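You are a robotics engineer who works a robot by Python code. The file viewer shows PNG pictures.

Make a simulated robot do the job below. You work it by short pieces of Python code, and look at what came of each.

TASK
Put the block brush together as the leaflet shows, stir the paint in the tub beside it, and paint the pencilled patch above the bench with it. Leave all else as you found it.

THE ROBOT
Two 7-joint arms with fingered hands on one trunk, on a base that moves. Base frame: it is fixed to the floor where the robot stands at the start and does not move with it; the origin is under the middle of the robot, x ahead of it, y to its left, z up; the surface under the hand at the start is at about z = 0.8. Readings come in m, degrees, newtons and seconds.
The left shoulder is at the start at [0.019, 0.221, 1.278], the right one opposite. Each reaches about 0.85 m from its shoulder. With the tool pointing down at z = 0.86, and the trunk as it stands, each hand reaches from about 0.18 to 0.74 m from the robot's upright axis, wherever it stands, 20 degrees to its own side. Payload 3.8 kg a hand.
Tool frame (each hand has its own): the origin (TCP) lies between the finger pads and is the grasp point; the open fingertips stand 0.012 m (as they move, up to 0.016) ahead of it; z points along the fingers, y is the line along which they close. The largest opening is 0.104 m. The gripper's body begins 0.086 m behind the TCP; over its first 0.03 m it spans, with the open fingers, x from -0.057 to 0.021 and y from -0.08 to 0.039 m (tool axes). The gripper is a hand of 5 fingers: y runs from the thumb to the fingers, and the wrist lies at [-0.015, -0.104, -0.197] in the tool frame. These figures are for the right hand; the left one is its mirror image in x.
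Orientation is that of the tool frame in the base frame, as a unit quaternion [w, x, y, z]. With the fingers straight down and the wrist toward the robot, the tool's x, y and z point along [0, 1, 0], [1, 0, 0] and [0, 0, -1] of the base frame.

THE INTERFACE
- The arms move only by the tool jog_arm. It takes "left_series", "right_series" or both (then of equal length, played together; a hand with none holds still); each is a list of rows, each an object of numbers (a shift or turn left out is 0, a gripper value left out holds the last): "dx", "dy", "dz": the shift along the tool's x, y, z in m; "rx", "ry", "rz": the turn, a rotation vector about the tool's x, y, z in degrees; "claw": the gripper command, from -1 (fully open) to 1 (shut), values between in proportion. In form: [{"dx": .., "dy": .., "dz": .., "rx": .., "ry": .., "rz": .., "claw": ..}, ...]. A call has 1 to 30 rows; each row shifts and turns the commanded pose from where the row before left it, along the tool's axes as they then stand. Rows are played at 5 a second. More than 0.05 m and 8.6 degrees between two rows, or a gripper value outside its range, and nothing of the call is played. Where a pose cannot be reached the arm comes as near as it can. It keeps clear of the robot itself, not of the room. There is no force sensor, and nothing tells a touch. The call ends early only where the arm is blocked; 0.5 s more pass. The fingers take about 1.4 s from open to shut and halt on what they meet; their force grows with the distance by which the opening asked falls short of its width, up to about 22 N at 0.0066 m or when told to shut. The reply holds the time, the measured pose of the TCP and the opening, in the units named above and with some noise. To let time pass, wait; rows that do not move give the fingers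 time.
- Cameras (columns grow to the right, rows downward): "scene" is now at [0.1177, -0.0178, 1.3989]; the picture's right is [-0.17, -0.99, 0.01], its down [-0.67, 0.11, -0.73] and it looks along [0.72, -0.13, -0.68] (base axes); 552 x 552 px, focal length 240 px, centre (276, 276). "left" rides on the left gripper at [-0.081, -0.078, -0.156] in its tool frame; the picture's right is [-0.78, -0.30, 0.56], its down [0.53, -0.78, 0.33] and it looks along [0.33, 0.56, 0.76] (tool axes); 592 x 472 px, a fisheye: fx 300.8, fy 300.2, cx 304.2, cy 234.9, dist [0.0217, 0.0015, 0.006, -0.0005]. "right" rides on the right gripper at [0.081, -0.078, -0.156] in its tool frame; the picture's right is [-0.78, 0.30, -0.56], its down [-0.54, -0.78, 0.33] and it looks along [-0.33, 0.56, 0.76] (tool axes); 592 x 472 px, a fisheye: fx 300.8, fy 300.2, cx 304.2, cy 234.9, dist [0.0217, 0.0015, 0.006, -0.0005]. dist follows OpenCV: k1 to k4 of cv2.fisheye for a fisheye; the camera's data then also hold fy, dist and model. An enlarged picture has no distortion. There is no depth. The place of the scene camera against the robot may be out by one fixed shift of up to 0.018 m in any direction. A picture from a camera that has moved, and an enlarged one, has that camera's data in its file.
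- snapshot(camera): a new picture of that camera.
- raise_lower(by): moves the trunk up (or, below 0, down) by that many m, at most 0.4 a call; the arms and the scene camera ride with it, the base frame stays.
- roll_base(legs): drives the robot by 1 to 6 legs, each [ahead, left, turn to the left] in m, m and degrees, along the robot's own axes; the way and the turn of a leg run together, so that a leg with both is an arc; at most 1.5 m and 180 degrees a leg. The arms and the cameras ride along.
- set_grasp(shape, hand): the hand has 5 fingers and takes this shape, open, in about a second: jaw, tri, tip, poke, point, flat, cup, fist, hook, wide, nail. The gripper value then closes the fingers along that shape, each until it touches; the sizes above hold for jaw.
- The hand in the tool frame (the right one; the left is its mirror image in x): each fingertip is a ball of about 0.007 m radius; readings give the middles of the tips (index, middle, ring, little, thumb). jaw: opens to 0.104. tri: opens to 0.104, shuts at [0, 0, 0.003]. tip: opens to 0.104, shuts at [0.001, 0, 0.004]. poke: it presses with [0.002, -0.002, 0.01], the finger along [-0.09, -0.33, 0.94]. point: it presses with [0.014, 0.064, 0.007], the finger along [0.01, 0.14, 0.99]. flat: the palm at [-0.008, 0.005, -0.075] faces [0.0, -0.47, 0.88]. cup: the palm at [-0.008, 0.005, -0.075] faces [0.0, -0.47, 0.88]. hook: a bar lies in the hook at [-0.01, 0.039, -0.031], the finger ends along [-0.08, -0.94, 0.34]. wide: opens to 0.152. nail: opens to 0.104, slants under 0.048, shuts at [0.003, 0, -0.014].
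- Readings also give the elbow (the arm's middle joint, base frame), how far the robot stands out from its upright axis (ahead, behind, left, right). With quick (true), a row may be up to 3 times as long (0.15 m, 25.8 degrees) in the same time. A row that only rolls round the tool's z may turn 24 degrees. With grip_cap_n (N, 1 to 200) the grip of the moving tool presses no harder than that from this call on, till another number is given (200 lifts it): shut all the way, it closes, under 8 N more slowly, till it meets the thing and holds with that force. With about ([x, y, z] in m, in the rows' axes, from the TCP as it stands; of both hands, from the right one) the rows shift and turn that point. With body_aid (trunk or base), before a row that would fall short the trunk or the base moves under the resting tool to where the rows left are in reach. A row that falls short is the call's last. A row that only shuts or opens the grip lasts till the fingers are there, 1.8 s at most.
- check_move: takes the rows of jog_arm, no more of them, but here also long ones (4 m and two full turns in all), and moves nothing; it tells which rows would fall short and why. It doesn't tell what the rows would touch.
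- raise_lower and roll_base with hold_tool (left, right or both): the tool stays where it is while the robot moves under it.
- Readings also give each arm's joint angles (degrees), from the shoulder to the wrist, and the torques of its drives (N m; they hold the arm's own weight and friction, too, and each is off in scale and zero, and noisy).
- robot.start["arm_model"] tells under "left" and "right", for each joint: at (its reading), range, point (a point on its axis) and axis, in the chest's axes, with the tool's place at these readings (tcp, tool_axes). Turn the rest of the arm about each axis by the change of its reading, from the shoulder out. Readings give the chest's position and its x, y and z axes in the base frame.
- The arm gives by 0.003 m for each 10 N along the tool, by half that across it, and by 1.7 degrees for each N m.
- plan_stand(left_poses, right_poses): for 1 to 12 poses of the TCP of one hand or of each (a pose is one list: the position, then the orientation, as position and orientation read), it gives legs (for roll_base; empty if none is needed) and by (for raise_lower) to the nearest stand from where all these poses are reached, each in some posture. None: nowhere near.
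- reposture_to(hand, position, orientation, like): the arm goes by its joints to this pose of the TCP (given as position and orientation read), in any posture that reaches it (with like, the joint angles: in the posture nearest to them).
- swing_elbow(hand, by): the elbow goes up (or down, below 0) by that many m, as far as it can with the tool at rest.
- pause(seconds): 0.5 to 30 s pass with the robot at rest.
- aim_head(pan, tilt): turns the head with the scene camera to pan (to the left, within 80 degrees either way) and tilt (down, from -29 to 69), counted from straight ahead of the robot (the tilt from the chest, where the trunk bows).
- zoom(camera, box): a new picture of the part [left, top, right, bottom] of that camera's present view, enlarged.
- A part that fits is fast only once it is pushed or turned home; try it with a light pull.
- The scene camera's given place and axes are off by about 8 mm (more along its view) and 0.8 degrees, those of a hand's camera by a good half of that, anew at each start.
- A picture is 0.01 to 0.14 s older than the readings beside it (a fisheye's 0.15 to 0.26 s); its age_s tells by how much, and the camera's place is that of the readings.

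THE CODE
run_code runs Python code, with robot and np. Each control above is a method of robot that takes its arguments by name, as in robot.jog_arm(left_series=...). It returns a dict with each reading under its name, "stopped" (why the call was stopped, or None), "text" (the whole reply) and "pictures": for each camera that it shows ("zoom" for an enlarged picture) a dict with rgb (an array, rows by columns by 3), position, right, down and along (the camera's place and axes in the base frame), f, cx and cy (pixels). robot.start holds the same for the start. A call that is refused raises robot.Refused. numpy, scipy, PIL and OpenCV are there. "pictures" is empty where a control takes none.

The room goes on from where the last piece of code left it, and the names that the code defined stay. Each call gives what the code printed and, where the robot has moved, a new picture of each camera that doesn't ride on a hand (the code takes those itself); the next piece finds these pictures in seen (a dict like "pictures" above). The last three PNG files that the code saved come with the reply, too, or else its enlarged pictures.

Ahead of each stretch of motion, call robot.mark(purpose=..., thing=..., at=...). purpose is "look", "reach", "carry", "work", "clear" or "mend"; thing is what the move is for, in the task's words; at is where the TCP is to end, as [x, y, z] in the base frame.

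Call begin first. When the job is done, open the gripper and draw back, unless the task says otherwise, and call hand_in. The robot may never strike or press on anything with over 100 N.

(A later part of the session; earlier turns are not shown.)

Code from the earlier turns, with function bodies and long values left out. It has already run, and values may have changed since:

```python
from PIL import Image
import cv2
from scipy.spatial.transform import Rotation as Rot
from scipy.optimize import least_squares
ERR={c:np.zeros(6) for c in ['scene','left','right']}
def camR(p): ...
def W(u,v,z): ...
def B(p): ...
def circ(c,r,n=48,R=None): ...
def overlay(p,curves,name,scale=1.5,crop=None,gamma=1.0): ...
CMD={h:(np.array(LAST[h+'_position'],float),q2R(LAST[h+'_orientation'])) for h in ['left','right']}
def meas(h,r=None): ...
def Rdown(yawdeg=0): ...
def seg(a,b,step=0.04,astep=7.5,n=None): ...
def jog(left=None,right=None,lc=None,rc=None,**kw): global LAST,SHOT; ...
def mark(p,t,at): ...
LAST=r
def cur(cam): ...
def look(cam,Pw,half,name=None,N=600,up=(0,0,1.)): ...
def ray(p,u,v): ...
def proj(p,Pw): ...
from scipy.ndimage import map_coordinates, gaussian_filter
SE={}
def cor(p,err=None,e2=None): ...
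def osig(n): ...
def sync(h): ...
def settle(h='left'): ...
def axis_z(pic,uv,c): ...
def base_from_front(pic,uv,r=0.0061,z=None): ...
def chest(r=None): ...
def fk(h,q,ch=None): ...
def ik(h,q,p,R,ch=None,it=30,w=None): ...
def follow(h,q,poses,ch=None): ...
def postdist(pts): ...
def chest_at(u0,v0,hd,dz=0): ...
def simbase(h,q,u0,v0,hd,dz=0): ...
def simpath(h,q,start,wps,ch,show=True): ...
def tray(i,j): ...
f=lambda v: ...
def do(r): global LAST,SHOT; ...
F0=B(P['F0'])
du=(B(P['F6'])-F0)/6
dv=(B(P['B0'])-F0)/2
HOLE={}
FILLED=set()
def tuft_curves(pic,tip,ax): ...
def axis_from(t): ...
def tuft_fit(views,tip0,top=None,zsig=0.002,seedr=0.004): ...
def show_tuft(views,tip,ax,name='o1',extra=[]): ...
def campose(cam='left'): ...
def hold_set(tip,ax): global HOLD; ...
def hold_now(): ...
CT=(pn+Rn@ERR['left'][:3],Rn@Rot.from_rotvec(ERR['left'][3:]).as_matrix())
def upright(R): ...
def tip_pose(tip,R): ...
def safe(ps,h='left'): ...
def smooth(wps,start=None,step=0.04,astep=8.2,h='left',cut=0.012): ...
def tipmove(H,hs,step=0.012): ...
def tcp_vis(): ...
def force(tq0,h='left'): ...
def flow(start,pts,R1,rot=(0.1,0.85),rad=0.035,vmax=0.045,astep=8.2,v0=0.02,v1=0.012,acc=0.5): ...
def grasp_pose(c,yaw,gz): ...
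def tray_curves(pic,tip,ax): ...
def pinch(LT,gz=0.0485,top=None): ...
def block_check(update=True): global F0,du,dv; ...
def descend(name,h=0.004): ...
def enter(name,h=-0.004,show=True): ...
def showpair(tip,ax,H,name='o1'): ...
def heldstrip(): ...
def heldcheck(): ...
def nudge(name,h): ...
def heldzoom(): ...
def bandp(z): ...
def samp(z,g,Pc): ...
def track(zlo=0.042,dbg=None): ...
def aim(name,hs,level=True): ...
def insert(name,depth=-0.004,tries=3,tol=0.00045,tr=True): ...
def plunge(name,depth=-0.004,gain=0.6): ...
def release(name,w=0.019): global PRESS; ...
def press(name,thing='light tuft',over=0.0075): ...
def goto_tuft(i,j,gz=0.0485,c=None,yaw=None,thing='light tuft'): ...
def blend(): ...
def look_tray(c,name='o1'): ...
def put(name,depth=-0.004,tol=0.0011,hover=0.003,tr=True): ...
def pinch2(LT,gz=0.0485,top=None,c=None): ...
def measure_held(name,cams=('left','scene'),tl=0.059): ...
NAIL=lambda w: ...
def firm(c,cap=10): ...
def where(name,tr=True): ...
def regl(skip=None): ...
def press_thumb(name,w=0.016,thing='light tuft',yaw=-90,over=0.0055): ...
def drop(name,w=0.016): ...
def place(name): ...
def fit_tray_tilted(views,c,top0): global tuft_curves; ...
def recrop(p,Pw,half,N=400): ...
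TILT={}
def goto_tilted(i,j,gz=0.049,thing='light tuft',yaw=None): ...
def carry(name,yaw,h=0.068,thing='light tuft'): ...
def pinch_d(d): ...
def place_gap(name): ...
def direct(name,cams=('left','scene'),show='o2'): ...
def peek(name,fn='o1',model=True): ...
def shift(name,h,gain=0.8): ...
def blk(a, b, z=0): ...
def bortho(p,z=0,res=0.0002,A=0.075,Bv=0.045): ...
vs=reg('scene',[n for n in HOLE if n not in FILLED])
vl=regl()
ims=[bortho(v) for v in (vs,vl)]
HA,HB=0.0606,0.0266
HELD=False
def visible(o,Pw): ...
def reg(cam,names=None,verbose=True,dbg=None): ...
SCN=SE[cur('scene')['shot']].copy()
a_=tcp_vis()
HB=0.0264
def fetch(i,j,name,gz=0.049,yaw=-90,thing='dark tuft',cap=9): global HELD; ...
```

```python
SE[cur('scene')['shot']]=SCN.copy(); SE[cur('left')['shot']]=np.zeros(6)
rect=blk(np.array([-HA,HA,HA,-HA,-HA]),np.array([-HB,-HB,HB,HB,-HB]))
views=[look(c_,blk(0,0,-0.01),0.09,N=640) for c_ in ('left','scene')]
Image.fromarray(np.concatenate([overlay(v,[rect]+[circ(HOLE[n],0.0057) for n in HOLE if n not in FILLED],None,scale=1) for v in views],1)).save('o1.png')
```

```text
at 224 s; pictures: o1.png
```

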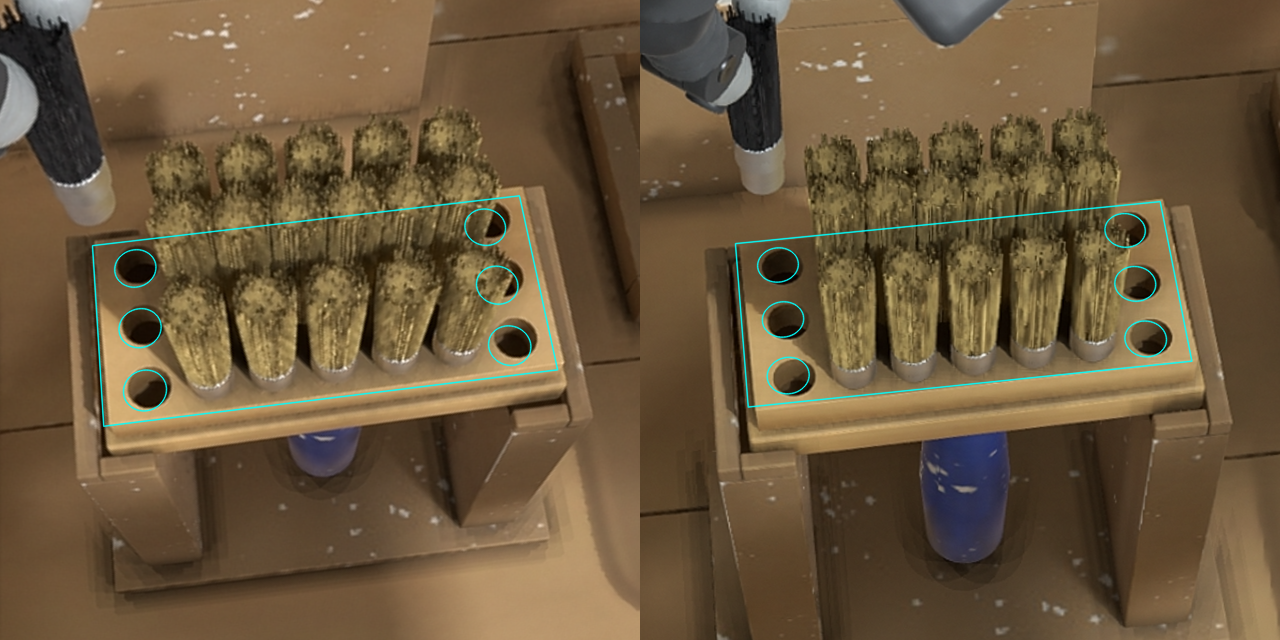

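```python
def reg(cam,names=None,verbose=True,dbg=None):
    """scene: camera is held, the block's pose is updated; hand camera: the block is held, the shot is updated"""
    global F0,du,dv
    s=cur(cam); SE[s['shot']]=np.zeros(6) if cam!='scene' else SCN.copy()
    v=look(cam,blk(0,0),0.075,N=840); q=cor(v)
    def samples():
        eu=blk(1.,0)-blk(0,0); ev=blk(0,1.)-blk(0,0); Ps=[];Ns=[];sg=[]
        for n in HOLE:
            if n in FILLED: continue
            th=np.linspace(0,2*np.pi,36,endpoint=False); d=np.stack([np.cos(th),np.sin(th),0*th],1); Ps.append(HOLE[n]+0.00572*d); Ns.append(d); sg+=[1]*36
        a=np.arange(-0.057,0.0571,0.002); b=np.arange(-0.024,0.0241,0.0015)
        for s_ in(-1,1): Ps+=[blk(a,0*a+s_*HB),blk(0*b+s_*HA,b)]; Ns+=[np.tile(s_*ev,(len(a),1)),np.tile(s_*eu,(len(b),1))]; sg+=[0]*(len(a)+len(b))
        return np.vstack(Ps),np.vstack(Ns),np.array(sg)
    Ps,Ns,sg=samples(); k=visible(q['position'],Ps); uv=proj(q,Ps); k&=(uv>20).all(1)&(uv<820).all(1)
    k&=map_coordinates(gaussian_filter((v['rgb'].sum(2)==0).astype(float),8),[uv[:,1],uv[:,0]],order=1,mode='nearest')<0.01
    Ps,Ns,sg=Ps[k],Ns[k],sg[k]; C=blk(0,0)
    lg=np.log(v['rgb'].astype(float).mean(2)+25); g=gaussian_filter(lg,1.0); g2=gaussian_filter(lg,2.0)
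    def at(im,q,Q): uv=proj(q,Q); return map_coordinates(im,[uv[:,1],uv[:,0]],order=1,mode='nearest')
    def mvb(y,Q): return C+(Q-C)@Rot.from_rotvec([0,0,y[2]/50]).as_matrix().T+np.r_[y[:2],0]*1e-3
    def sc(y):
        Q=mvb(y,Ps); d=at(g2,q,Q+Ns*0.0006)-at(g2,q,Q-Ns*0.0006); return np.tanh(np.where(sg>0,d/0.25,-d/0.12)).sum()
    rg=4.9 if cam!='scene' else 2.8
    y=max((np.array([a,b,c]) for a in np.arange(-rg,rg+.1,0.7) for b in np.arange(-rg,rg+.1,0.7) for c in ((0,) if cam!='scene' else (-1,-.5,0,.5,1))),key=sc)
    x=np.zeros(6)
    if cam!='scene': x[:3]=-camR(v).T@np.r_[y[:2],0]; y=np.zeros(3); SE[s['shot']]=x*1e-3
    Rc=camR(v)
    for rng in (0.0009,0.0006,0.0005):
        q=cor(v); Q0=mvb(y,Ps); ts=np.linspace(-rng,rng,25); val=at(g,q,(Q0[:,None]+ts[None,:,None]*Ns[:,None]).reshape(-1,3)).reshape(len(Ps),-1)
        gr=np.gradient(val,ts*1e3,axis=1); gr=np.where(sg[:,None]>0,gr,-gr); j=gr.argmax(1); ok=(j>0)&(j<24)&(gr.max(1)>0.08)
        E=(Q0+ts[j][:,None]*Ns)[ok]; dirs=(E-q['position'])@camR(q); wt=np.clip(gr.max(1)[ok]/0.4,0.3,1)
        rob=lambda r:np.sign(r)*np.sqrt(np.log1p(r*r))
        if cam=='scene':
            r=least_squares(lambda y:np.r_[rob(((E-mvb(y,Ps[ok]))*Ns[ok]).sum(1)*wt/0.00015),y/3],y); y=r.x; res=r.fun[:-3]
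        else:
            def f(x):
                e=ERR[cam]+x*1e-3; o_=v['position']+Rc@e[:3]; d=dirs@(Rc@Rot.from_rotvec(e[3:]).as_matrix()).T
                Q=o_+d*((Ps[ok][:,2]-o_[2])/d[:,2])[:,None]
                return np.concatenate([rob(((Q-Ps[ok])*Ns[ok]).sum(1)*wt/0.00015),x[:3]/0.8,x[3:]/0.6])
            r=least_squares(f,x); x=r.x; SE[s['shot']]=x*1e-3; res=r.fun[:-6]
    if cam=='scene':
        for n in HOLE: HOLE[n]=mvb(y,HOLE[n][None])[0]
        F0=B(HOLE['F0']); du=B(HOLE['F1']-HOLE['F0']); dv=B(HOLE['M0']-HOLE['F0'])
    if verbose: print('reg',cam,'pts',int(ok.sum()),'holes',int((sg[ok]>0).sum()),('shift',B(Rc@x[:3]).round(2)) if cam!='scene' else ('block moved',B(np.r_[y[:2],0]).round(2),round(np.degrees(y[2]/50),2)),'inl %.2f'%np.mean(np.abs(res)<0.83))
    if dbg: overlay(v,[(x_[None],(0,255,255) if abs(e_)<.83 else (255,0,0)) for x_,e_ in zip(mvb(y,Ps)[ok][::3],res[::3])],dbg,scale=0.8)
    return v
def measure_held(name,cams=('scene','left'),tl=0.059):
    H=HOLE[name]
    for c_ in cams: reg(c_)
    H=HOLE[name]; o,Rc=campose(); Rv=Rc@CT[1].T; tv=tcp_vis(); ft=np.array(LAST['left_fingertips']); mid=tv+Rv@((ft[0]+ft[4])/2)
    tip0=tv+Rv@np.array([-0.001,-0.002,tl])
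    views=[look(c_,tip0+[0,0,0.024],0.034,N=520) for c_ in cams[::-1]]
    tip,ax,sc_=tuft_fit(views,tip0,mid,zsig=0.0012 if len(cams)>1 else 0.0003); hold_set(tip,ax)
    print('score %.0f'%sc_,'tip-hole',B(tip-H)*1e3,'tilt',np.degrees(B(ax)[:2]))
    show_tuft(views,tip,ax,'o2'); HOLD['ref']=dict(z=heldzoom(),tip_c=HOLD['tip_c'].copy(),ax_c=HOLD['ax_c'].copy()); return sc_
reg('scene',dbg='o1'); measure_held('M0',tl=0.0593)
```

```text
reg scene pts 262 holes 192 ('block moved', array([ 1.45, -0.18,  0.  ]), np.float64(0.74)) inl 0.79
reg scene pts 260 holes 190 ('block moved', array([-0.02,  0.  ,  0.  ]), np.float64(0.01)) inl 0.78
reg left pts 228 holes 158 ('shift', array([ 0.16, -0.82, -2.09])) inl 0.94
held: tip in tool [-0.9702 -2.9883 59.0421] tilt [-0.0604  2.1462]
score 205 tip-hole [-1.4714  0.4928 67.9592] tilt [ 0.0957 -0.4358]
at 224 s; pictures: o1.png, o2.png
```

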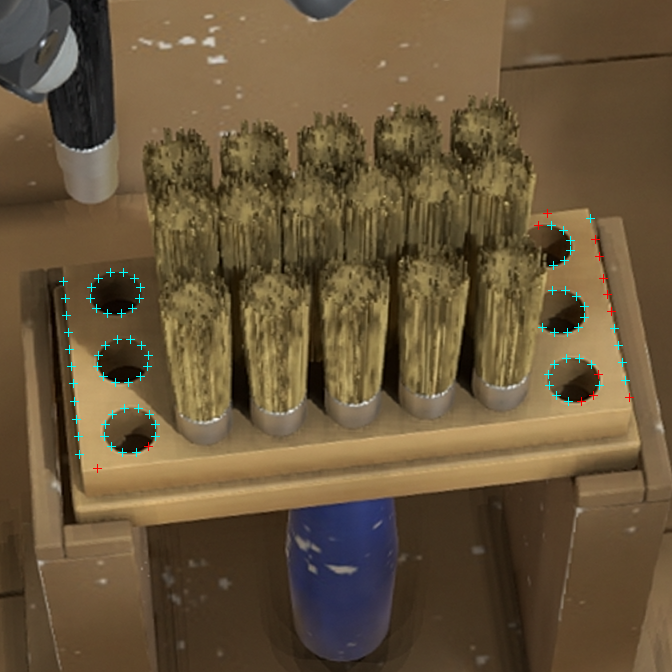

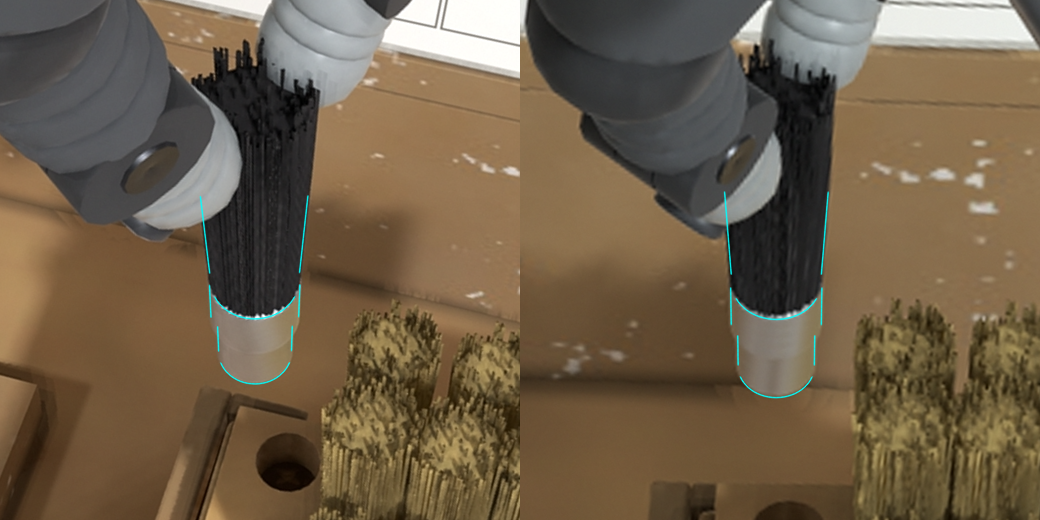

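```python
ZLO=0.028
aim('M0',[0.063,0.040,0.016,0.003]); d=where('M0'); SE[cur('scene')['shot']]=SCN.copy(); peek('M0')
```

```text
left at [0.2121 0.4377 1.0295] err mm [ 0.3707 -0.9521 -2.5758] deg [ 0.21  0.09 -0.23] w 0.0077 t 224.9
settled [0.212  0.4376 1.0299] err [ 0.3338 -1.045  -2.1758] [ 0.21  0.09 -0.23] w 0.0081 tips [-0.001, 0.0122, 0.0038] [-0.0008, -0.0134, 0.0033] q [25.9, 19.5, -46.1, 112.5, 16.0, -78.8, 27.3]
reg left pts 158 holes 101 ('shift', array([-1.31,  0.95, -0.73])) inl 0.87
track [-0.41 -0.    0.03 -0.71  0.05 -1.68] ncc [0.95 0.71] tip moved (tool) [-0.41  0.71  0.05]
tip-hole [0.67 1.38 1.95] tilt [-0.23 -1.02]
at 225 s; pictures: scene, o1.png
```

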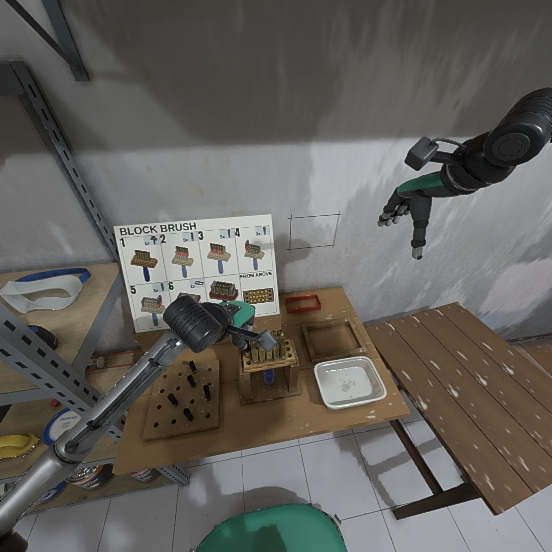

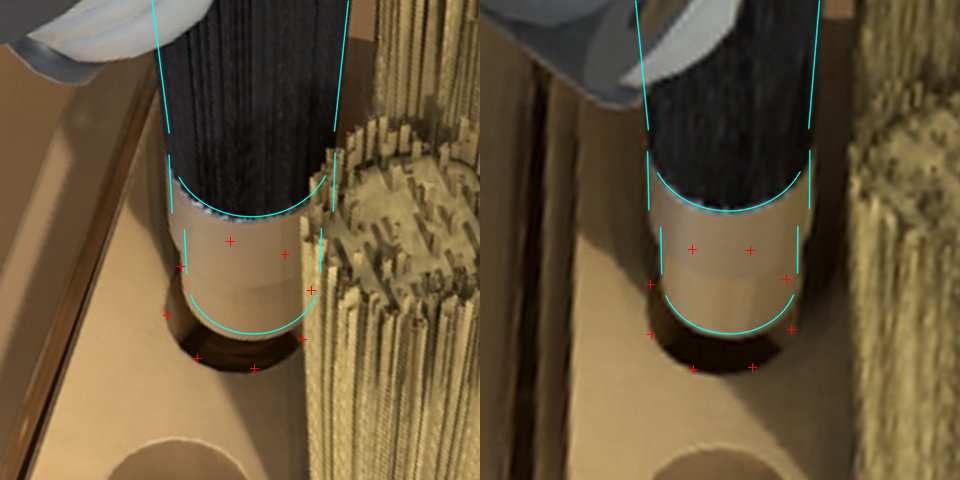

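```python
d=shift('M0',0.0018,0.8)
if np.hypot(d[0],d[1])<0.0011:
    plunge('M0',-0.004,0.6); d=where('M0')
if d[2]<-0.0026: HELD=True; drop('M0'); HELD=False
else: SE[cur('scene')['shot']]=SCN.copy(); peek('M0')
```

```text
left at [0.2111 0.4358 1.0316] err mm [-0.0532 -1.7219 -0.326 ] deg [ 0.31  0.13 -0.23] w 0.0081 t 226.0
settled [0.2111 0.4358 1.0315] err [-0.0532 -1.7219 -0.426 ] [ 0.25 -0.01 -0.31] w 0.0081 tips [-0.001, 0.0122, 0.0038] [-0.0008, -0.0134, 0.0033] q [25.7, 19.8, -46.1, 112.8, 16.0, -78.8, 27.3]
reg left pts 153 holes 100 ('shift', array([-1.09, -1.62, -0.91])) inl 0.83
track [-0.41 -0.01  0.03 -0.67  0.06 -1.76] ncc [0.95 0.73] tip moved (tool) [-0.41  0.66  0.06]
tip-hole [-0.51  0.46  1.61] tilt [-0.24 -1.08]
left at [0.2109 0.4354 1.025 ] err mm [-0.5436 -1.9121 -1.3137] deg [ 0.25 -0.01 -0.31] w 0.0081 t 227.3
settled [0.211  0.4353 1.0252] err [-0.4507 -1.949  -1.1137] [ 0.25 -0.01 -0.31] w 0.0081 tips [-0.001, 0.0122, 0.0038] [-0.0008, -0.0134, 0.0033] q [25.2, 19.9, -46.3, 112.5, 15.6, -78.0, 27.4]
reg left pts 125 holes 25 ('shift', array([-1.81,  2.21, -2.04])) inl 0.90
track [-0.4   0.01  0.06 -0.79  0.21 -1.76] ncc [0.94 0.64] tip moved (tool) [-0.24  0.8   0.08]
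tip-hole [-0.32  3.16 -3.85] tilt [-0.08 -1.23]
left at [0.2111 0.4351 1.0254] err mm [-0.4317 -2.1718 -0.9137] deg [ 0.25 -0.01 -0.31] w 0.0164 t 229.2
settled [0.211  0.4351 1.0255] err [-0.5246 -2.1349 -0.8137] [ 0.25 -0.01 -0.31] w 0.0181 tips [-0.0004, 0.0147, 0.0044] [-0.0008, -0.0159, 0.0029] q [25.2, 19.9, -46.3, 112.5, 15.6, -78.1, 27.4]
reg left pts 183 holes 76 ('shift', array([-1.77, -0.67, -2.04])) inl 0.57
at 230 s; pictures: scene, o1.png
```

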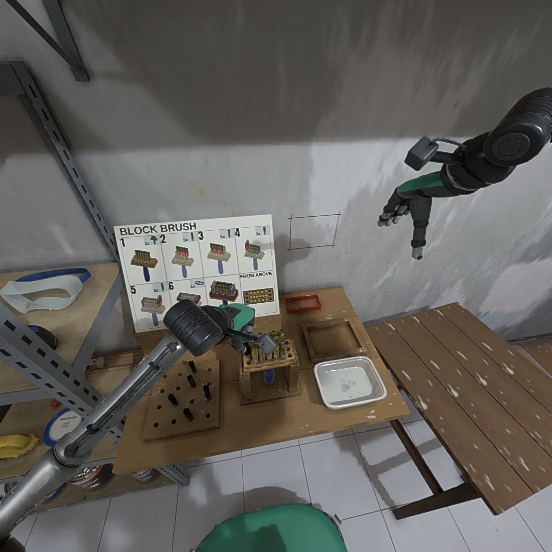

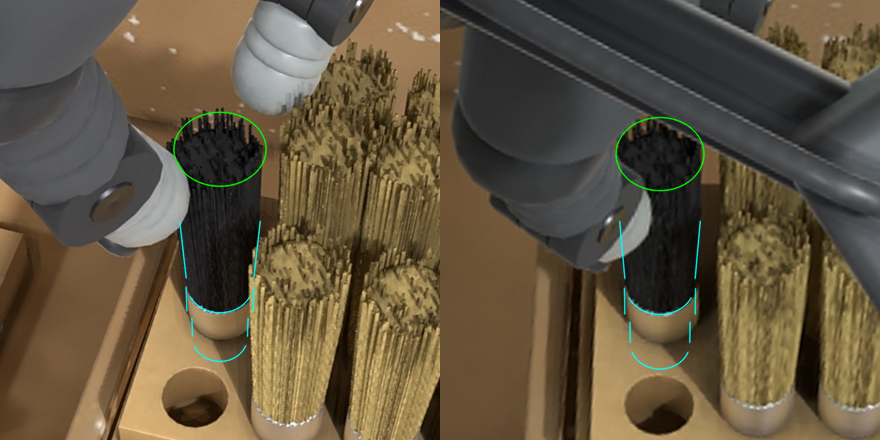

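```python
_flow=flow
def flow(start,pts,R1,**kw):
    global LIFT
    if LIFT:
        LIFT=False; s2=(start[0]+[0,0,0.010],start[1]); pts=list(pts); pts[0]=np.array(pts[0])+[0,0,0.006]
        return [s2]+_flow(s2,pts,R1,**kw)
    return _flow(start,pts,R1,**kw)
LIFT=False
_pt=press_thumb
def press_thumb(*a,**k):
    global LIFT
    _pt(*a,**k); LIFT=True
SE[cur('left')['shot']]=np.zeros(6); blend()
press_thumb('M0',yaw=-18,thing='dark tuft')
fetch(2,3,'B0',gz=0.0503,yaw=-90)
```

```text
left at [0.2162 0.453  1.0313] err mm [-0.2311 -1.8476  4.9371] deg [ 0.24  0.11 -0.44] w 0.0167 t 231.4
PRESS F [  2.1   3.4 -11.4] nail [-1.7  0.3 49.5]
post 0.180 ikerr 0.0000 [ 14.  28. -41.  98.  22. -64.  22.]
left at [0.0955 0.4251 0.8716] err mm [-0.8114 -0.2074 -0.7933] deg [ 0.07  0.41 -0.1 ] w 0.0235 t 233.9
settled [0.0958 0.4248 0.8711] err [-0.5137 -0.541  -1.2933] [ 0.12  0.3  -0.09] w 0.0235 tips [0.0001, 0.0187, 0.0037] [-0.0001, -0.02, 0.0029] q [14.4, 28.5, -40.8, 98.1, 21.2, -63.8, 22.0]
[ 0.0003 -0.0002] top [0.0017 0.0081] [1.4712 8.5003] 96.84486155639723
rim moved [0.5052 0.6807 0.1953] axis in tool [-1.0085 -0.694   3.8435]
left at [0.0971 0.4251 0.8735] err mm [ 0.5119 -0.4501 -0.3182] deg [ 0.12  0.3  -0.09] w 0.0097 t 235.7
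gap 0.024
left at [0.0972 0.4251 0.8739] err mm [ 0.6048 -0.487   0.0818] deg [ 0.12  0.3  -0.09] w 0.0081 t 236.5
gap 0.0229
post 0.122 ikerr 0.0000 [ 47.  20. -43.  90.  73. -84. -42.]
left at [0.2134 0.4544 1.0958] err mm [ 1.3575 -2.3989 -1.2349] deg [ 0.13  0.43 -0.37] w 0.0077 t 239.4
settled [0.2133 0.4546 1.0958] err [ 1.2087 -2.232  -1.2349] [ 0.24  0.4  -0.23] w 0.007 tips [-0.0007, 0.0118, 0.0038] [-0.0011, -0.0107, 0.0037] q [46.7, 19.7, -42.5, 91.1, 72.6, -84.3, -41.7]
reg scene pts 195 holes 115 ('block moved', array([0.24, 0.22, 0.  ]), np.float64(-0.22)) inl 0.68
reg left pts 111 holes 26 ('shift', array([0.47, 0.22, 0.6 ])) inl 0.84
held: tip in tool [-2.736  -2.0997 61.6929] tilt [3.583  3.3926]
score 111 tip-hole [ 2.8607 -1.3784 65.3265] tilt [1.6152 3.3489]
at 240 s; pictures: scene, o1.png, o2.png
```

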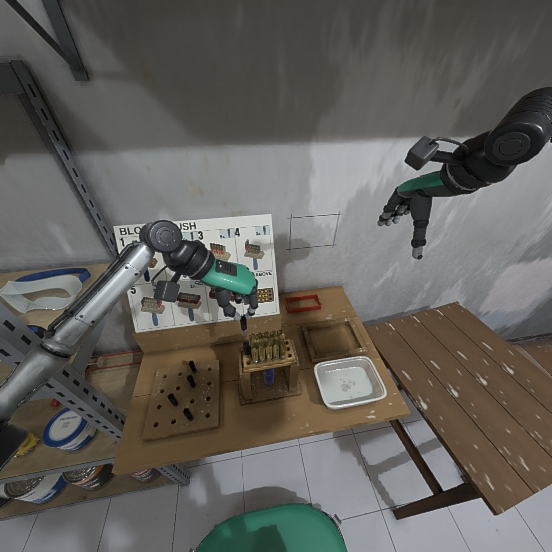

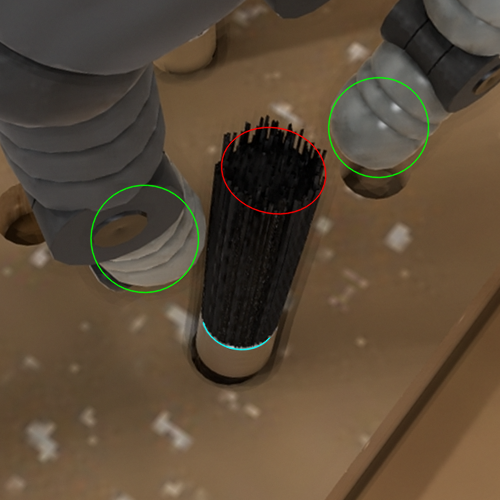

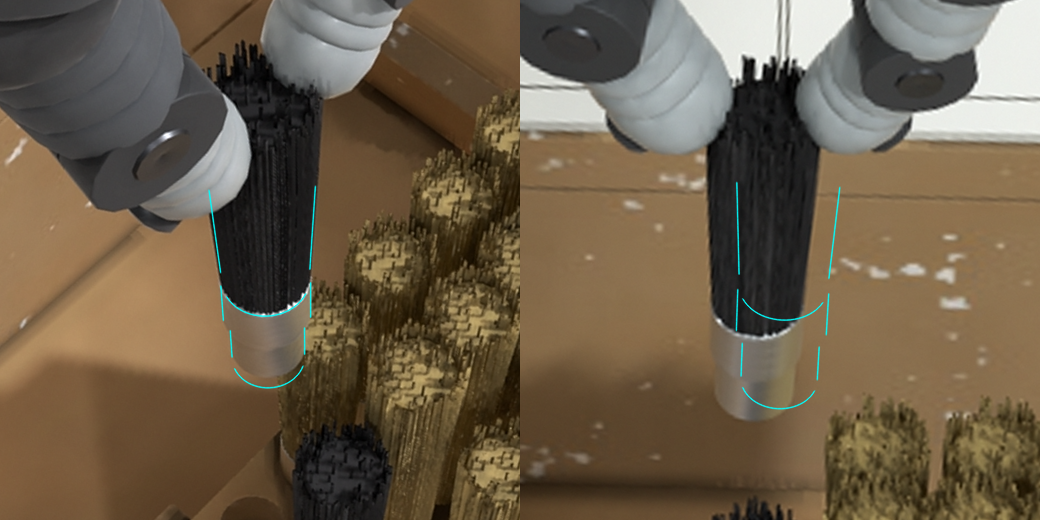

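```python
def reg(cam,names=None,verbose=True,dbg=None):
    global F0,du,dv,REGQ
    s=cur(cam); SE[s['shot']]=np.zeros(6) if cam!='scene' else SCN.copy()
    v=look(cam,blk(0,0),0.075,N=840); q=cor(v)
    eu=blk(1.,0)-blk(0,0); ev=blk(0,1.)-blk(0,0); Ps=[];Ns=[];sg=[]
    for n in HOLE:
        if n in FILLED: continue
        th=np.linspace(0,2*np.pi,48,endpoint=False); d=np.stack([np.cos(th),np.sin(th),0*th],1); Ps.append(HOLE[n]+0.00572*d); Ns.append(d); sg+=[1]*48
    a=np.arange(-0.057,0.0571,0.002); b=np.arange(-0.024,0.0241,0.0015)
    for s_ in(-1,1): Ps+=[blk(a,0*a+s_*HB),blk(0*b+s_*HA,b)]; Ns+=[np.tile(s_*ev,(len(a),1)),np.tile(s_*eu,(len(b),1))]; sg+=[0]*(len(a)+len(b))
    Ps,Ns,sg=np.vstack(Ps),np.vstack(Ns),np.array(sg); k=visible(q['position'],Ps); uv=proj(q,Ps); k&=(uv>20).all(1)&(uv<820).all(1)
    k&=map_coordinates(gaussian_filter((v['rgb'].sum(2)==0).astype(float),8),[uv[:,1],uv[:,0]],order=1,mode='nearest')<0.01
    Ps,Ns,sg=Ps[k],Ns[k],sg[k]; C=blk(0,0)
    lg=np.log(v['rgb'].astype(float).mean(2)+25); g=gaussian_filter(lg,1.0); g2=gaussian_filter(lg,2.0)
    def at(im,q,Q): uv=proj(q,Q); return map_coordinates(im,[uv[:,1],uv[:,0]],order=1,mode='nearest')
    def mvb(y,Q): return C+(Q-C)@Rot.from_rotvec([0,0,y[2]/50]).as_matrix().T+np.r_[y[:2],0]*1e-3
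    def sc(y,dz=0):
        Q=mvb(y,Ps)+[0,0,dz*1e-3]; d=at(g2,q,Q+Ns*0.0006)-at(g2,q,Q-Ns*0.0006); return np.where(sg>0,np.tanh(d/0.2),0.2*np.tanh(-d/0.12)).sum()
    x=np.zeros(6)
    if cam=='scene':
        y=max((np.array([a,b,c]) for a in np.arange(-2.8,2.9,0.7) for b in np.arange(-2.8,2.9,0.7) for c in (-1,-.5,0,.5,1)),key=sc)
    else:
        o=max((np.array([a,b,c]) for a in np.arange(-4.9,5,0.7) for b in np.arange(-4.9,5,0.7) for c in (-0.5,1,2.5)),key=lambda o:sc(np.r_[o[:2],0],o[2]))
        x[:3]=-camR(v).T@o; y=np.zeros(3); SE[s['shot']]=x*1e-3
    Rc=camR(v); xp=np.r_[Rc.T@W(-1,-0.6,-0.8),0,0,0]
    for rng in (0.0009,0.0006,0.0005):
        q=cor(v); Q0=mvb(y,Ps); ts=np.linspace(-rng,rng,25); val=at(g,q,(Q0[:,None]+ts[None,:,None]*Ns[:,None]).reshape(-1,3)).reshape(len(Ps),-1)
        gr=np.gradient(val,ts*1e3,axis=1); gr=np.where(sg[:,None]>0,gr,-gr); j=gr.argmax(1); ok=(j>0)&(j<24)&(gr.max(1)>0.08)
        E=(Q0+ts[j][:,None]*Ns)[ok]; dirs=(E-q['position'])@camR(q); wt=np.clip(gr.max(1)[ok]/0.4,0.3,1); ww=np.where(sg[ok]>0,1,0.6)
        rob=lambda r:np.sign(r)*np.sqrt(np.log1p(r*r))*ww
        if cam=='scene':
            r=least_squares(lambda y:np.r_[rob(((E-mvb(y,Ps[ok]))*Ns[ok]).sum(1)*wt/0.00015),y/3],y); y=r.x; res=r.fun[:-3]/ww
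        else:
            def f(x):
                e=ERR[cam]+x*1e-3; o_=v['position']+Rc@e[:3]; d=dirs@(Rc@Rot.from_rotvec(e[3:]).as_matrix()).T
                Q=o_+d*((Ps[ok][:,2]-o_[2])/d[:,2])[:,None]
                return np.concatenate([rob(((Q-Ps[ok])*Ns[ok]).sum(1)*wt/0.00015),(x-xp)[:3]/0.8,x[3:]/0.6])
            r=least_squares(f,x); x=r.x; SE[s['shot']]=x*1e-3; res=r.fun[:-6]/ww
    if cam=='scene':
        for n in HOLE: HOLE[n]=mvb(y,HOLE[n][None])[0]
        F0=B(HOLE['F0']); du=B(HOLE['F1']-HOLE['F0']); dv=B(HOLE['M0']-HOLE['F0'])
    good=np.abs(res)<0.83; REGQ=(good&(sg[ok]>0)).sum()/max(1,(sg>0).sum())
    if verbose: print('reg',cam,'holes %d/%d'%((good&(sg[ok]>0)).sum(),(sg>0).sum()),'edges %d'%(good&(sg[ok]==0)).sum(),('shift',B(Rc@x[:3]).round(2)) if cam!='scene' else ('block moved',B(np.r_[y[:2],0]).round(2),round(float(np.degrees(y[2]/50)),2)))
    if dbg: overlay(v,[(x_[None],(0,255,255) if abs(e_)<.83 else (255,0,0)) for x_,e_ in zip(mvb(y,Ps)[ok][::3],res[::3])],dbg,scale=0.8)
    return v
reg('left',dbg='o1'); measure_held('B0',tl=0.061)
```

```text
reg left holes 98/110 edges 21 ('shift', array([-2.07, -1.55, -0.97]))
reg scene holes 134/158 edges 39 ('block moved', array([-0.,  0.,  0.]), 0.0)
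reg left holes 96/110 edges 23 ('shift', array([-2.07, -1.56, -0.95]))
held: tip in tool [-2.8119 -2.5958 60.8029] tilt [2.4093 3.4195]
score 169 tip-hole [-0.3121 -3.2305 64.6092] tilt [1.6486 2.1873]
at 240 s; pictures: o1.png, o2.png
```

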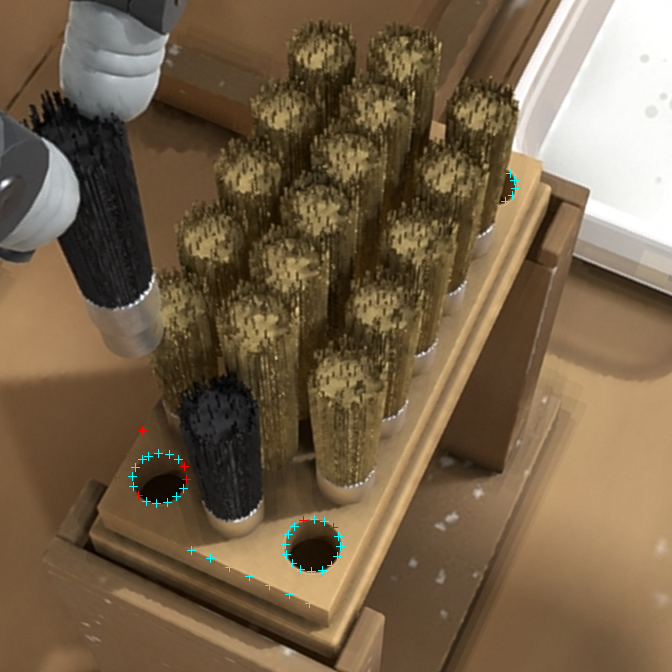

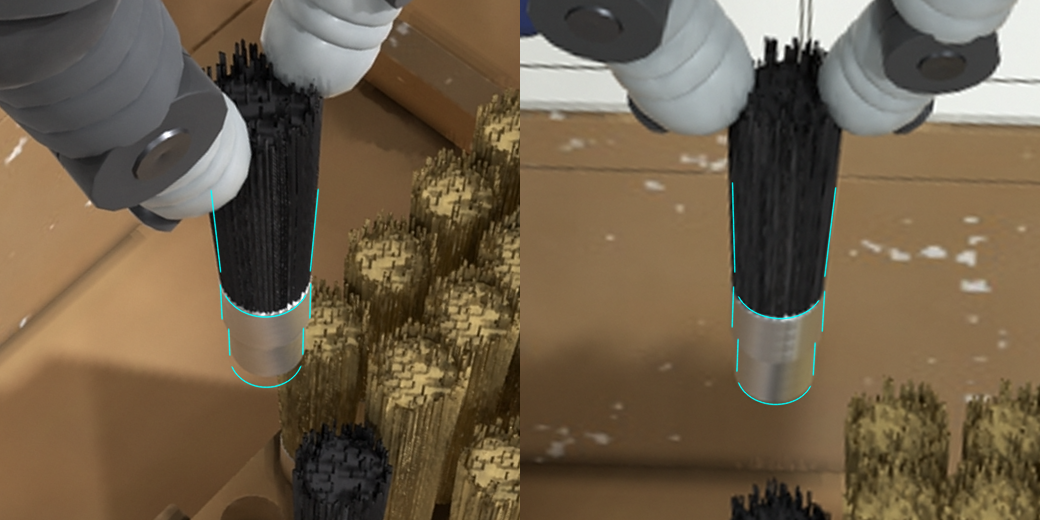

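```python
tip,ax=hold_now(); views=[look(c_,tip+[0,0,0.018],0.026,N=560) for c_ in ('left','scene')]
res=[]
for off in [(0,0),(0.001,0.001),(0.0,0.0015),(0.001,0)]:
    t2,a2,s2=tuft_fit(views,tip+W(*off,0),tip+ax*0.055-W(*off,0)*0.5,zsig=0.0012,seedr=0.001); res.append((s2,t2,a2)); print(round(s2),B(t2-tip)*1e3,np.degrees(B(a2)[:2]))
s2,t2,a2=max(res,key=lambda r:r[0]); show_tuft(views,t2,a2,'o2')
```

```text
165 [-0.0885 -0.048  -0.0158] [1.7934 2.3083]
164 [-0.0693 -0.2481  0.1268] [1.5132 2.405 ]
164 [-0.0861 -0.0236 -0.0226] [1.7161 2.1424]
164 [-0.0714 -0.2496  0.1193] [1.5485 2.4432]
at 240 s; pictures: o2.png
```

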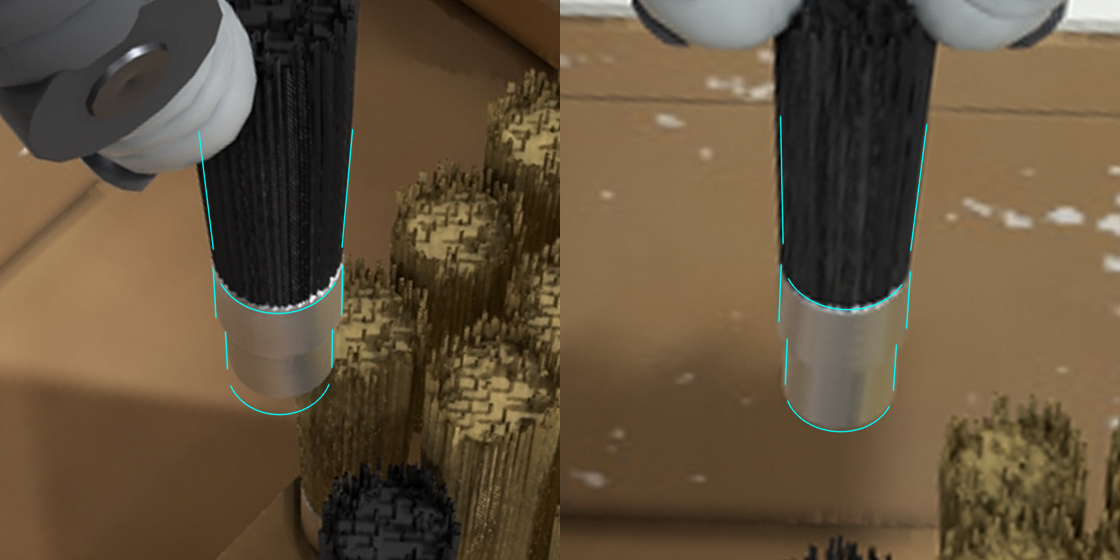

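```python
def manual(views,rims,bots,tip0,ax0,top=None):
    def f(x):
        tip=tip0+x[:3]*1e-3; ax=axis_from(x[3:]/50); r=[]
        for v,a,b in zip(views,rims,bots):
            C=tuft_curves(v,tip,ax); q=cor(v); k=np.linalg.norm(tip-v['position'])/v['f']/0.00015
            r+=list((proj(q,C[0][0][12])[0]-a)*k)+list((proj(q,C[1][0][12])[0]-b)*k)
        if top is not None: r+=list(B(tip+ax*0.057-top)[:2]/0.001)
        return np.array(r)
    s=least_squares(f,np.r_[0,0,0,B(ax0)[:2]*50]); print('res',s.fun.round(1)); return tip0+s.x[:3]*1e-3,axis_from(s.x[3:]/50)
o,Rc=campose(); Rv=Rc@CT[1].T; ft=np.array(LAST['left_fingertips']); mid=tcp_vis()+Rv@((ft[0]+ft[4])/2)
t3,a3=manual(views,[(280,309),(285,311)],[(279,398),(280,429)],tip,ax); print(B(t3-tip)*1e3,np.degrees(B(a3)[:2]),B(t3+a3*0.057-mid)*1e3)
t4,a4=manual(views,[(280,309),(285,311)],[(279,398),(280,429)],tip,ax,mid); print(B(t4-tip)*1e3,np.degrees(B(a4)[:2]),B(t4+a4*0.057-mid)*1e3)
views=[look(c_,tip+[0,0,0.032],0.04,N=600) for c_ in ('left','scene')]
show_tuft(views,t4,a4,'o2',extra=[(circ(t4+a4*0.06,0.007),(0,255,0))])
```

```text
res [ 1.3  0.6 -0.7  4.4  1.4 -0.8  1.5 -3.1]
[0.4167 0.357  0.8962] [ 1.3973 -0.3938] [ 0.4318 -1.7266  0.748 ]
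res [ 0.8  0.5 -0.5  4.7  1.5 -1.2  1.7 -2.8  0.4 -1.3]
[0.4309 0.3918 0.7344] [ 1.3356 -0.037 ] [ 0.3846 -1.3368  0.589 ]
at 240 s; pictures: o2.png
```

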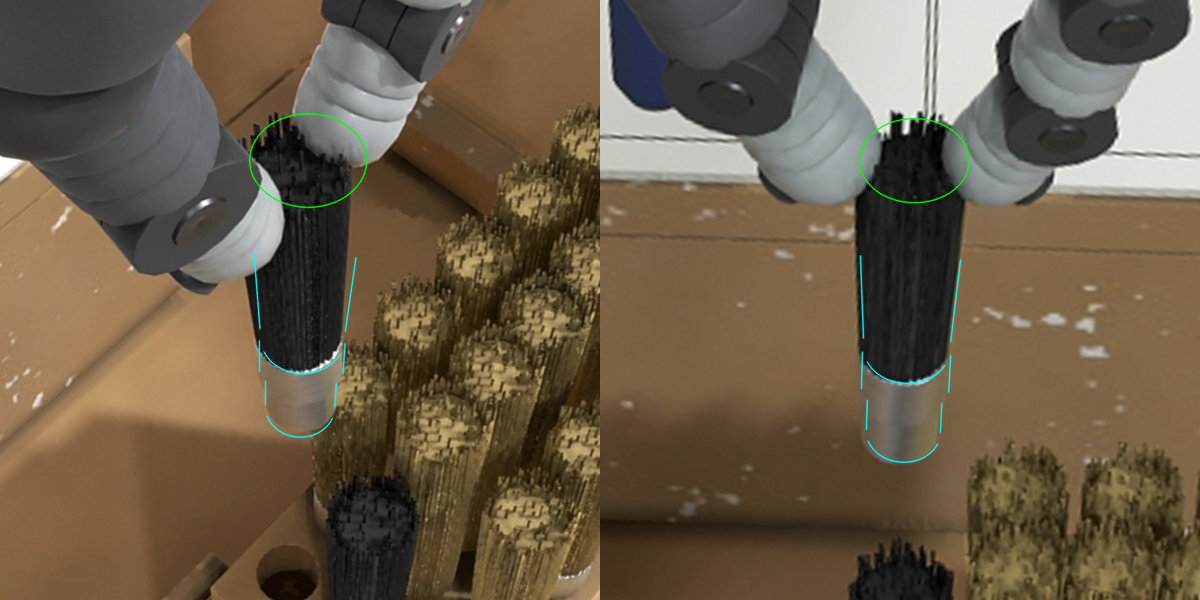

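```python
settle(); measure_held('B0',tl=0.061)
```

```text
settled [0.213  0.4543 1.0957] err [ 0.9119 -2.4369 -1.3349] [ 0.24  0.4  -0.12] w 0.007 tips [-0.0007, 0.0118, 0.0038] [-0.0011, -0.0107, 0.0037] q [46.7, 19.7, -42.5, 91.1, 72.6, -84.3, -41.7]
reg scene holes 132/158 edges 36 ('block moved', array([-0.,  0.,  0.]), 0.0)
reg left holes 102/110 edges 22 ('shift', array([-1.73, -1.38, -0.97]))
held: tip in tool [-2.2567 -3.82   62.051 ] tilt [1.1706 3.7609]
score 203 tip-hole [-1.4565 -2.6636 63.3131] tilt [1.9656 0.96  ]
at 240 s; pictures: scene, o2.png
```

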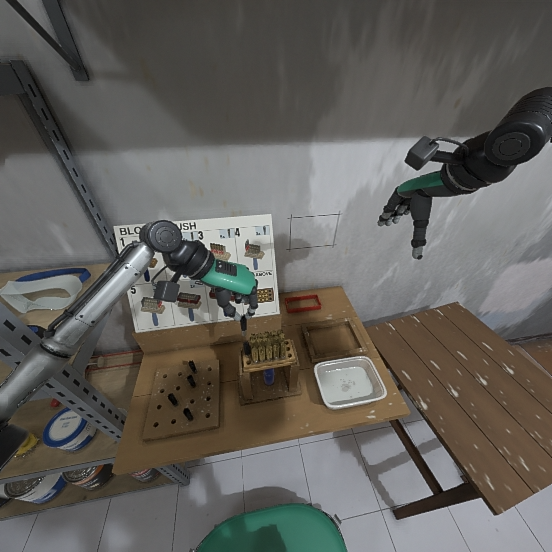

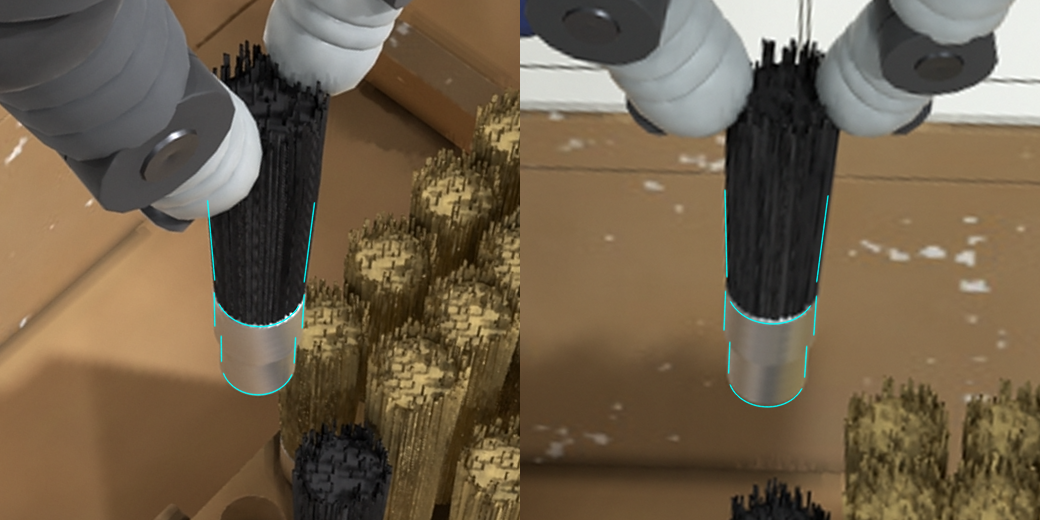

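```python
def hover(name,h=0.003):
    aim(name,[0.062,0.040,0.016,h]); d=where(name)
    if REGQ>0.6 and np.hypot(d[0],d[1])>0.0010: d=shift(name,0.002,0.8)
    SE[cur('scene')['shot']]=SCN.copy(); peek(name); return d
d=hover('B0')
```

```text
left at [0.212  0.4566 1.0353] err mm [ 0.6373 -1.8506 -1.4749] deg [ 0.16  0.22 -0.21] w 0.0065 t 241.6
settled [0.2121 0.4566 1.0355] err [ 0.6743 -1.7577 -1.2749] [ 0.16  0.22 -0.21] w 0.0065 tips [-0.0017, 0.0104, 0.0039] [-0.0011, -0.0107, 0.0037] q [40.7, 20.3, -43.2, 88.1, 71.4, -77.4, -48.8]
reg left holes 82/90 edges 20 ('shift', array([-0.  , -1.08, -0.85]))
track [ 0.   -0.36 -0.02 -0.48 -0.11  0.75] ncc [0.94 0.72] tip moved (tool) [-0.07  0.11  0.01]
tip-hole [-0.08  0.3   4.39] tilt [-0.6   0.14]
at 242 s; pictures: scene, o1.png
```

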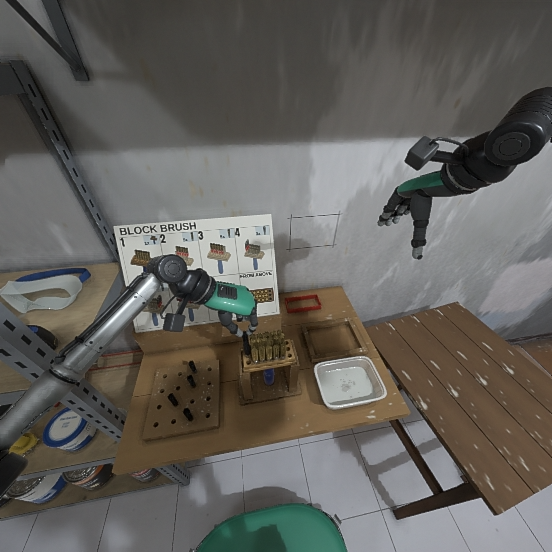

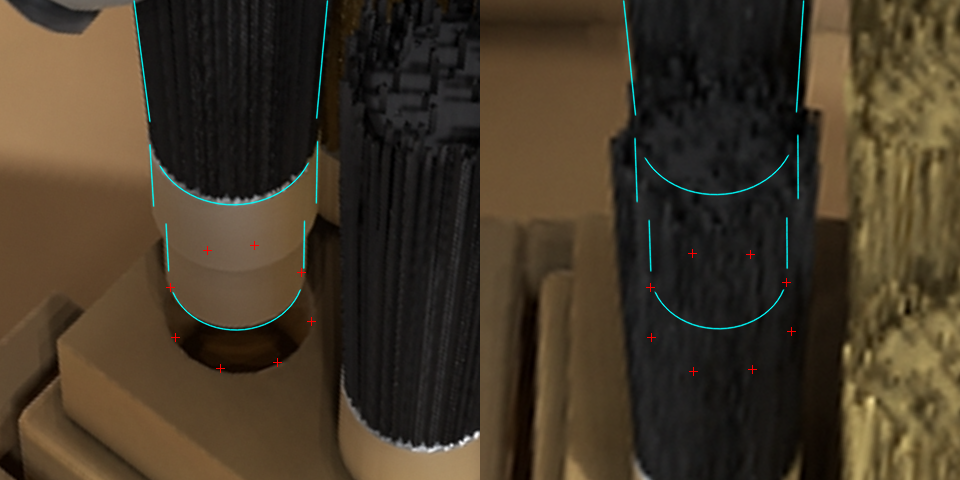

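```python
def finish(name,depth=-0.0022):
    global HELD
    plunge(name,depth,0.7); d=where(name); SE[cur('scene')['shot']]=SCN.copy(); peek(name,'o2')
    if REGQ>0.6 and (d[2]<-0.0013 and np.hypot(d[0],d[1])<0.001 or (d[2]<0.002 and np.hypot(d[0],d[1])<0.0005)): drop(name); HELD=False; return True
    print('NOT RELEASED'); return False
finish('B0')
```

```text
left at [0.2104 0.4557 1.0295] err mm [-1.0509 -2.4959 -0.6801] deg [ 0.29  0.31 -0.21] w 0.0065 t 242.9
settled [0.2104 0.4556 1.0294] err [-1.0879 -2.5888 -0.7801] [ 0.29  0.31 -0.21] w 0.0065 tips [-0.0017, 0.0104, 0.0039] [-0.0011, -0.0107, 0.0037] q [40.3, 20.3, -43.3, 87.6, 71.2, -76.7, -49.5]
reg left holes 79/87 edges 20 ('shift', array([-0.54, -2.18, -0.32]))
track [-0.03 -0.43 -0.   -0.95 -0.1   0.89] ncc [0.93 0.67] tip moved (tool) [-0.09  0.5   0.05]
tip-hole [ 0.63  0.73 -1.44] tilt [-1.25  0.06]
left at [0.2103 0.4548 1.0301] err mm [-1.1977 -3.4061 -0.0801] deg [ 0.3   0.31 -0.32] w 0.0201 t 244.7
settled [0.2102 0.4547 1.0306] err [-1.2347 -3.499   0.4199] [ 0.03  0.13 -0.33] w 0.0185 tips [0.0003, 0.0173, 0.0042] [-0.001, -0.0158, 0.003] q [40.2, 20.3, -43.3, 87.6, 71.2, -76.8, -49.5]
reg left holes 64/75 edges 21 ('shift', array([-0.3 ,  0.17, -1.31]))
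at 245 s; pictures: scene, o2.png, o1.png
```

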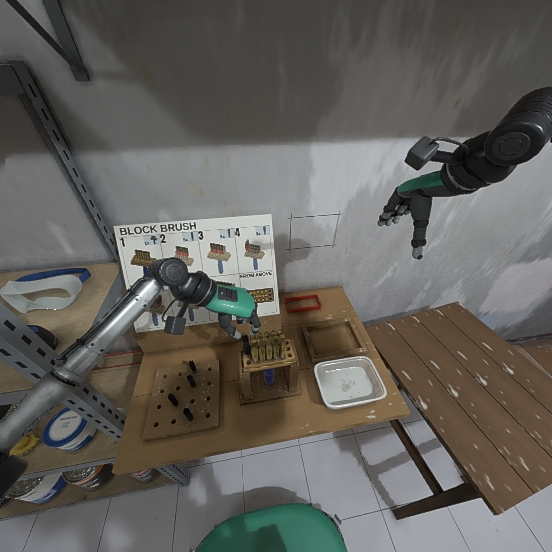

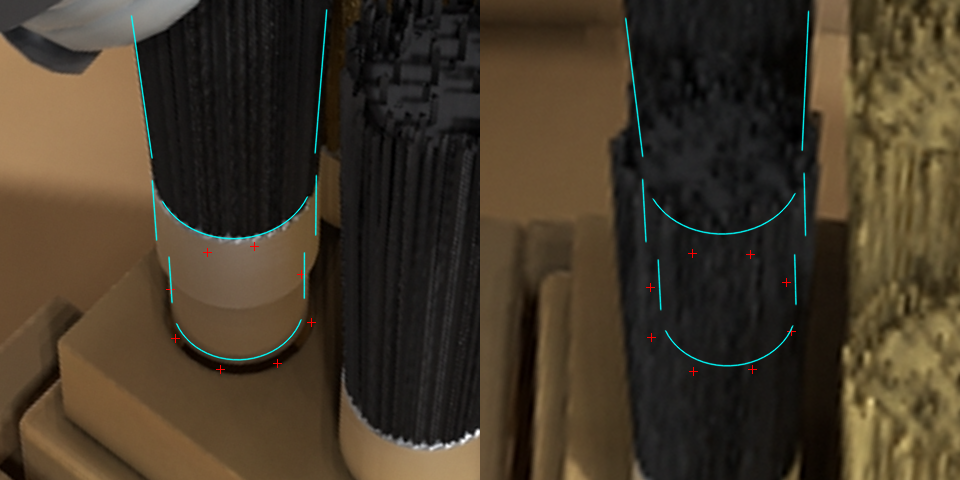

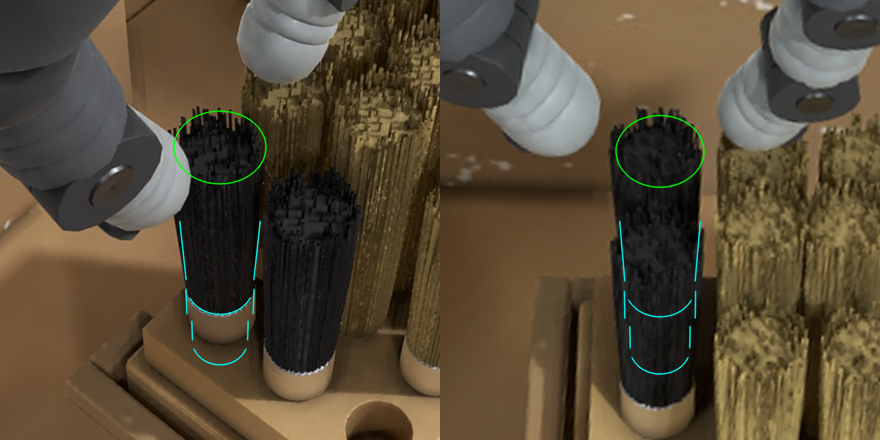

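```python
def press_thumb(name,w=0.016,thing='dark tuft',yaw=-90,over=0.0055,tilt=8):
    global LIFT
    H=HOLE[name]; p,R=CMD['left']; e=np.r_[(p-tcp_vis())[:2],0.0005]
    R2=Rdown(yaw)@Rot.from_euler('x',-tilt,degrees=True).as_matrix(); tq0=np.array(LAST['left_joint torques'])
    top=H+[0,0,0.0495]+e-R2@(NAIL(w)+[0,0.001,0]); mark('work',thing,top)
    ps=[(np.r_[p[:2],top[2]+0.007],R)] if p[2]<top[2]+0.003 else []
    ps+=seg(ps[-1] if ps else (p,R),(top+[0,0,0.007],R2),astep=8)+[(top+[0,0,0.001],R2)]
    jog(left=ps+[(top-[0,0,0.0025],R2),(top-[0,0,over],R2),(top-[0,0,over],R2)])
    p2,R3=meas('left'); print('PRESS F',force(tq0).round(1),'nail',(B(p2+R3@(np.array(LAST['left_fingertips'][4])+[0,-0.0047,0.0093])-H)*1e3).round(1))
    FILLED.add(name); LIFT=True
press_thumb('B0')
fetch(2,1,'F0',gz=0.0503,yaw=-90)
```

```text
left at [0.2299 0.4563 1.0329] err mm [-0.156  -1.6467  5.5817] deg [ 0.25  0.13 -0.07] w 0.0166 t 246.9
PRESS F [  4.    1.1 -10.1] nail [ 1.7  1.  50.1]
post 0.137 ikerr 0.0000 [ -2.  34. -26. 107.  12. -54.  29.]
left at [0.0078 0.414  0.8725] err mm [-2.2922 -1.7225 -0.3991] deg [-0.1  -0.06 -0.2 ] w 0.0239 t 250.2
settled [0.008  0.4141 0.8728] err [-2.0694 -1.7035 -0.0991] [ 0.  -0.  -0.2] w 0.0239 tips [-0.0007, 0.018, 0.0037] [-0.0002, -0.0198, 0.0031] q [-3.5, 33.9, -25.2, 107.2, 12.3, -54.2, 27.6]
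rim vs grid [-0.7751  0.6409] tilt [ 0.8966 -0.9936] score 74 axis in tool [-1.3213  0.5162] tcp z 49.65414629062936
corr [0.6967 1.1336 0.6459]
left at [0.009  0.4155 0.8722] err mm [-1.7662 -1.4053 -1.3449] deg [ 0.  -0.  -0.2] w 0.0111 t 252.0
gap 0.0234 [-0.0012  0.0094  0.0046] [ 0.0003 -0.014   0.003 ]
left at [0.0108 0.4168 0.8727] err mm [ 0.0511 -0.0834 -0.8449] deg [-0.1  -0.06 -0.2 ] w 0.0093 t 252.8
gap 0.0235
post 0.134 ikerr 0.0000 [ 42.  21. -41. 100.  71. -86. -37.]
left at [0.2131 0.4202 1.0953] err mm [-0.1768 -1.1747 -1.7349] deg [ 0.11  0.31 -0.48] w 0.0084 t 256.5
settled [0.2133 0.4203 1.0952] err [ 0.0829 -1.0628 -1.8349] [ 0.22  0.29 -0.24] w 0.0084 tips [-0.0023, 0.0096, 0.0034] [-0.0016, -0.014, 0.0038] q [41.5, 21.2, -40.8, 100.0, 70.4, -85.8, -37.6]
reg scene holes 132/158 edges 28 ('block moved', array([-0.25,  0.11,  0.  ]), -0.09)
reg left holes 61/71 edges 27 ('shift', array([ 0.45, -0.2 , -1.19]))
held: tip in tool [-1.8039  0.466  61.9255] tilt [ 0.2541 -2.9317]
score 209 tip-hole [ 2.9969 -1.0488 63.5768] tilt [-4.8181  0.2316]
at 257 s; pictures: scene, o1.png, o2.png
```

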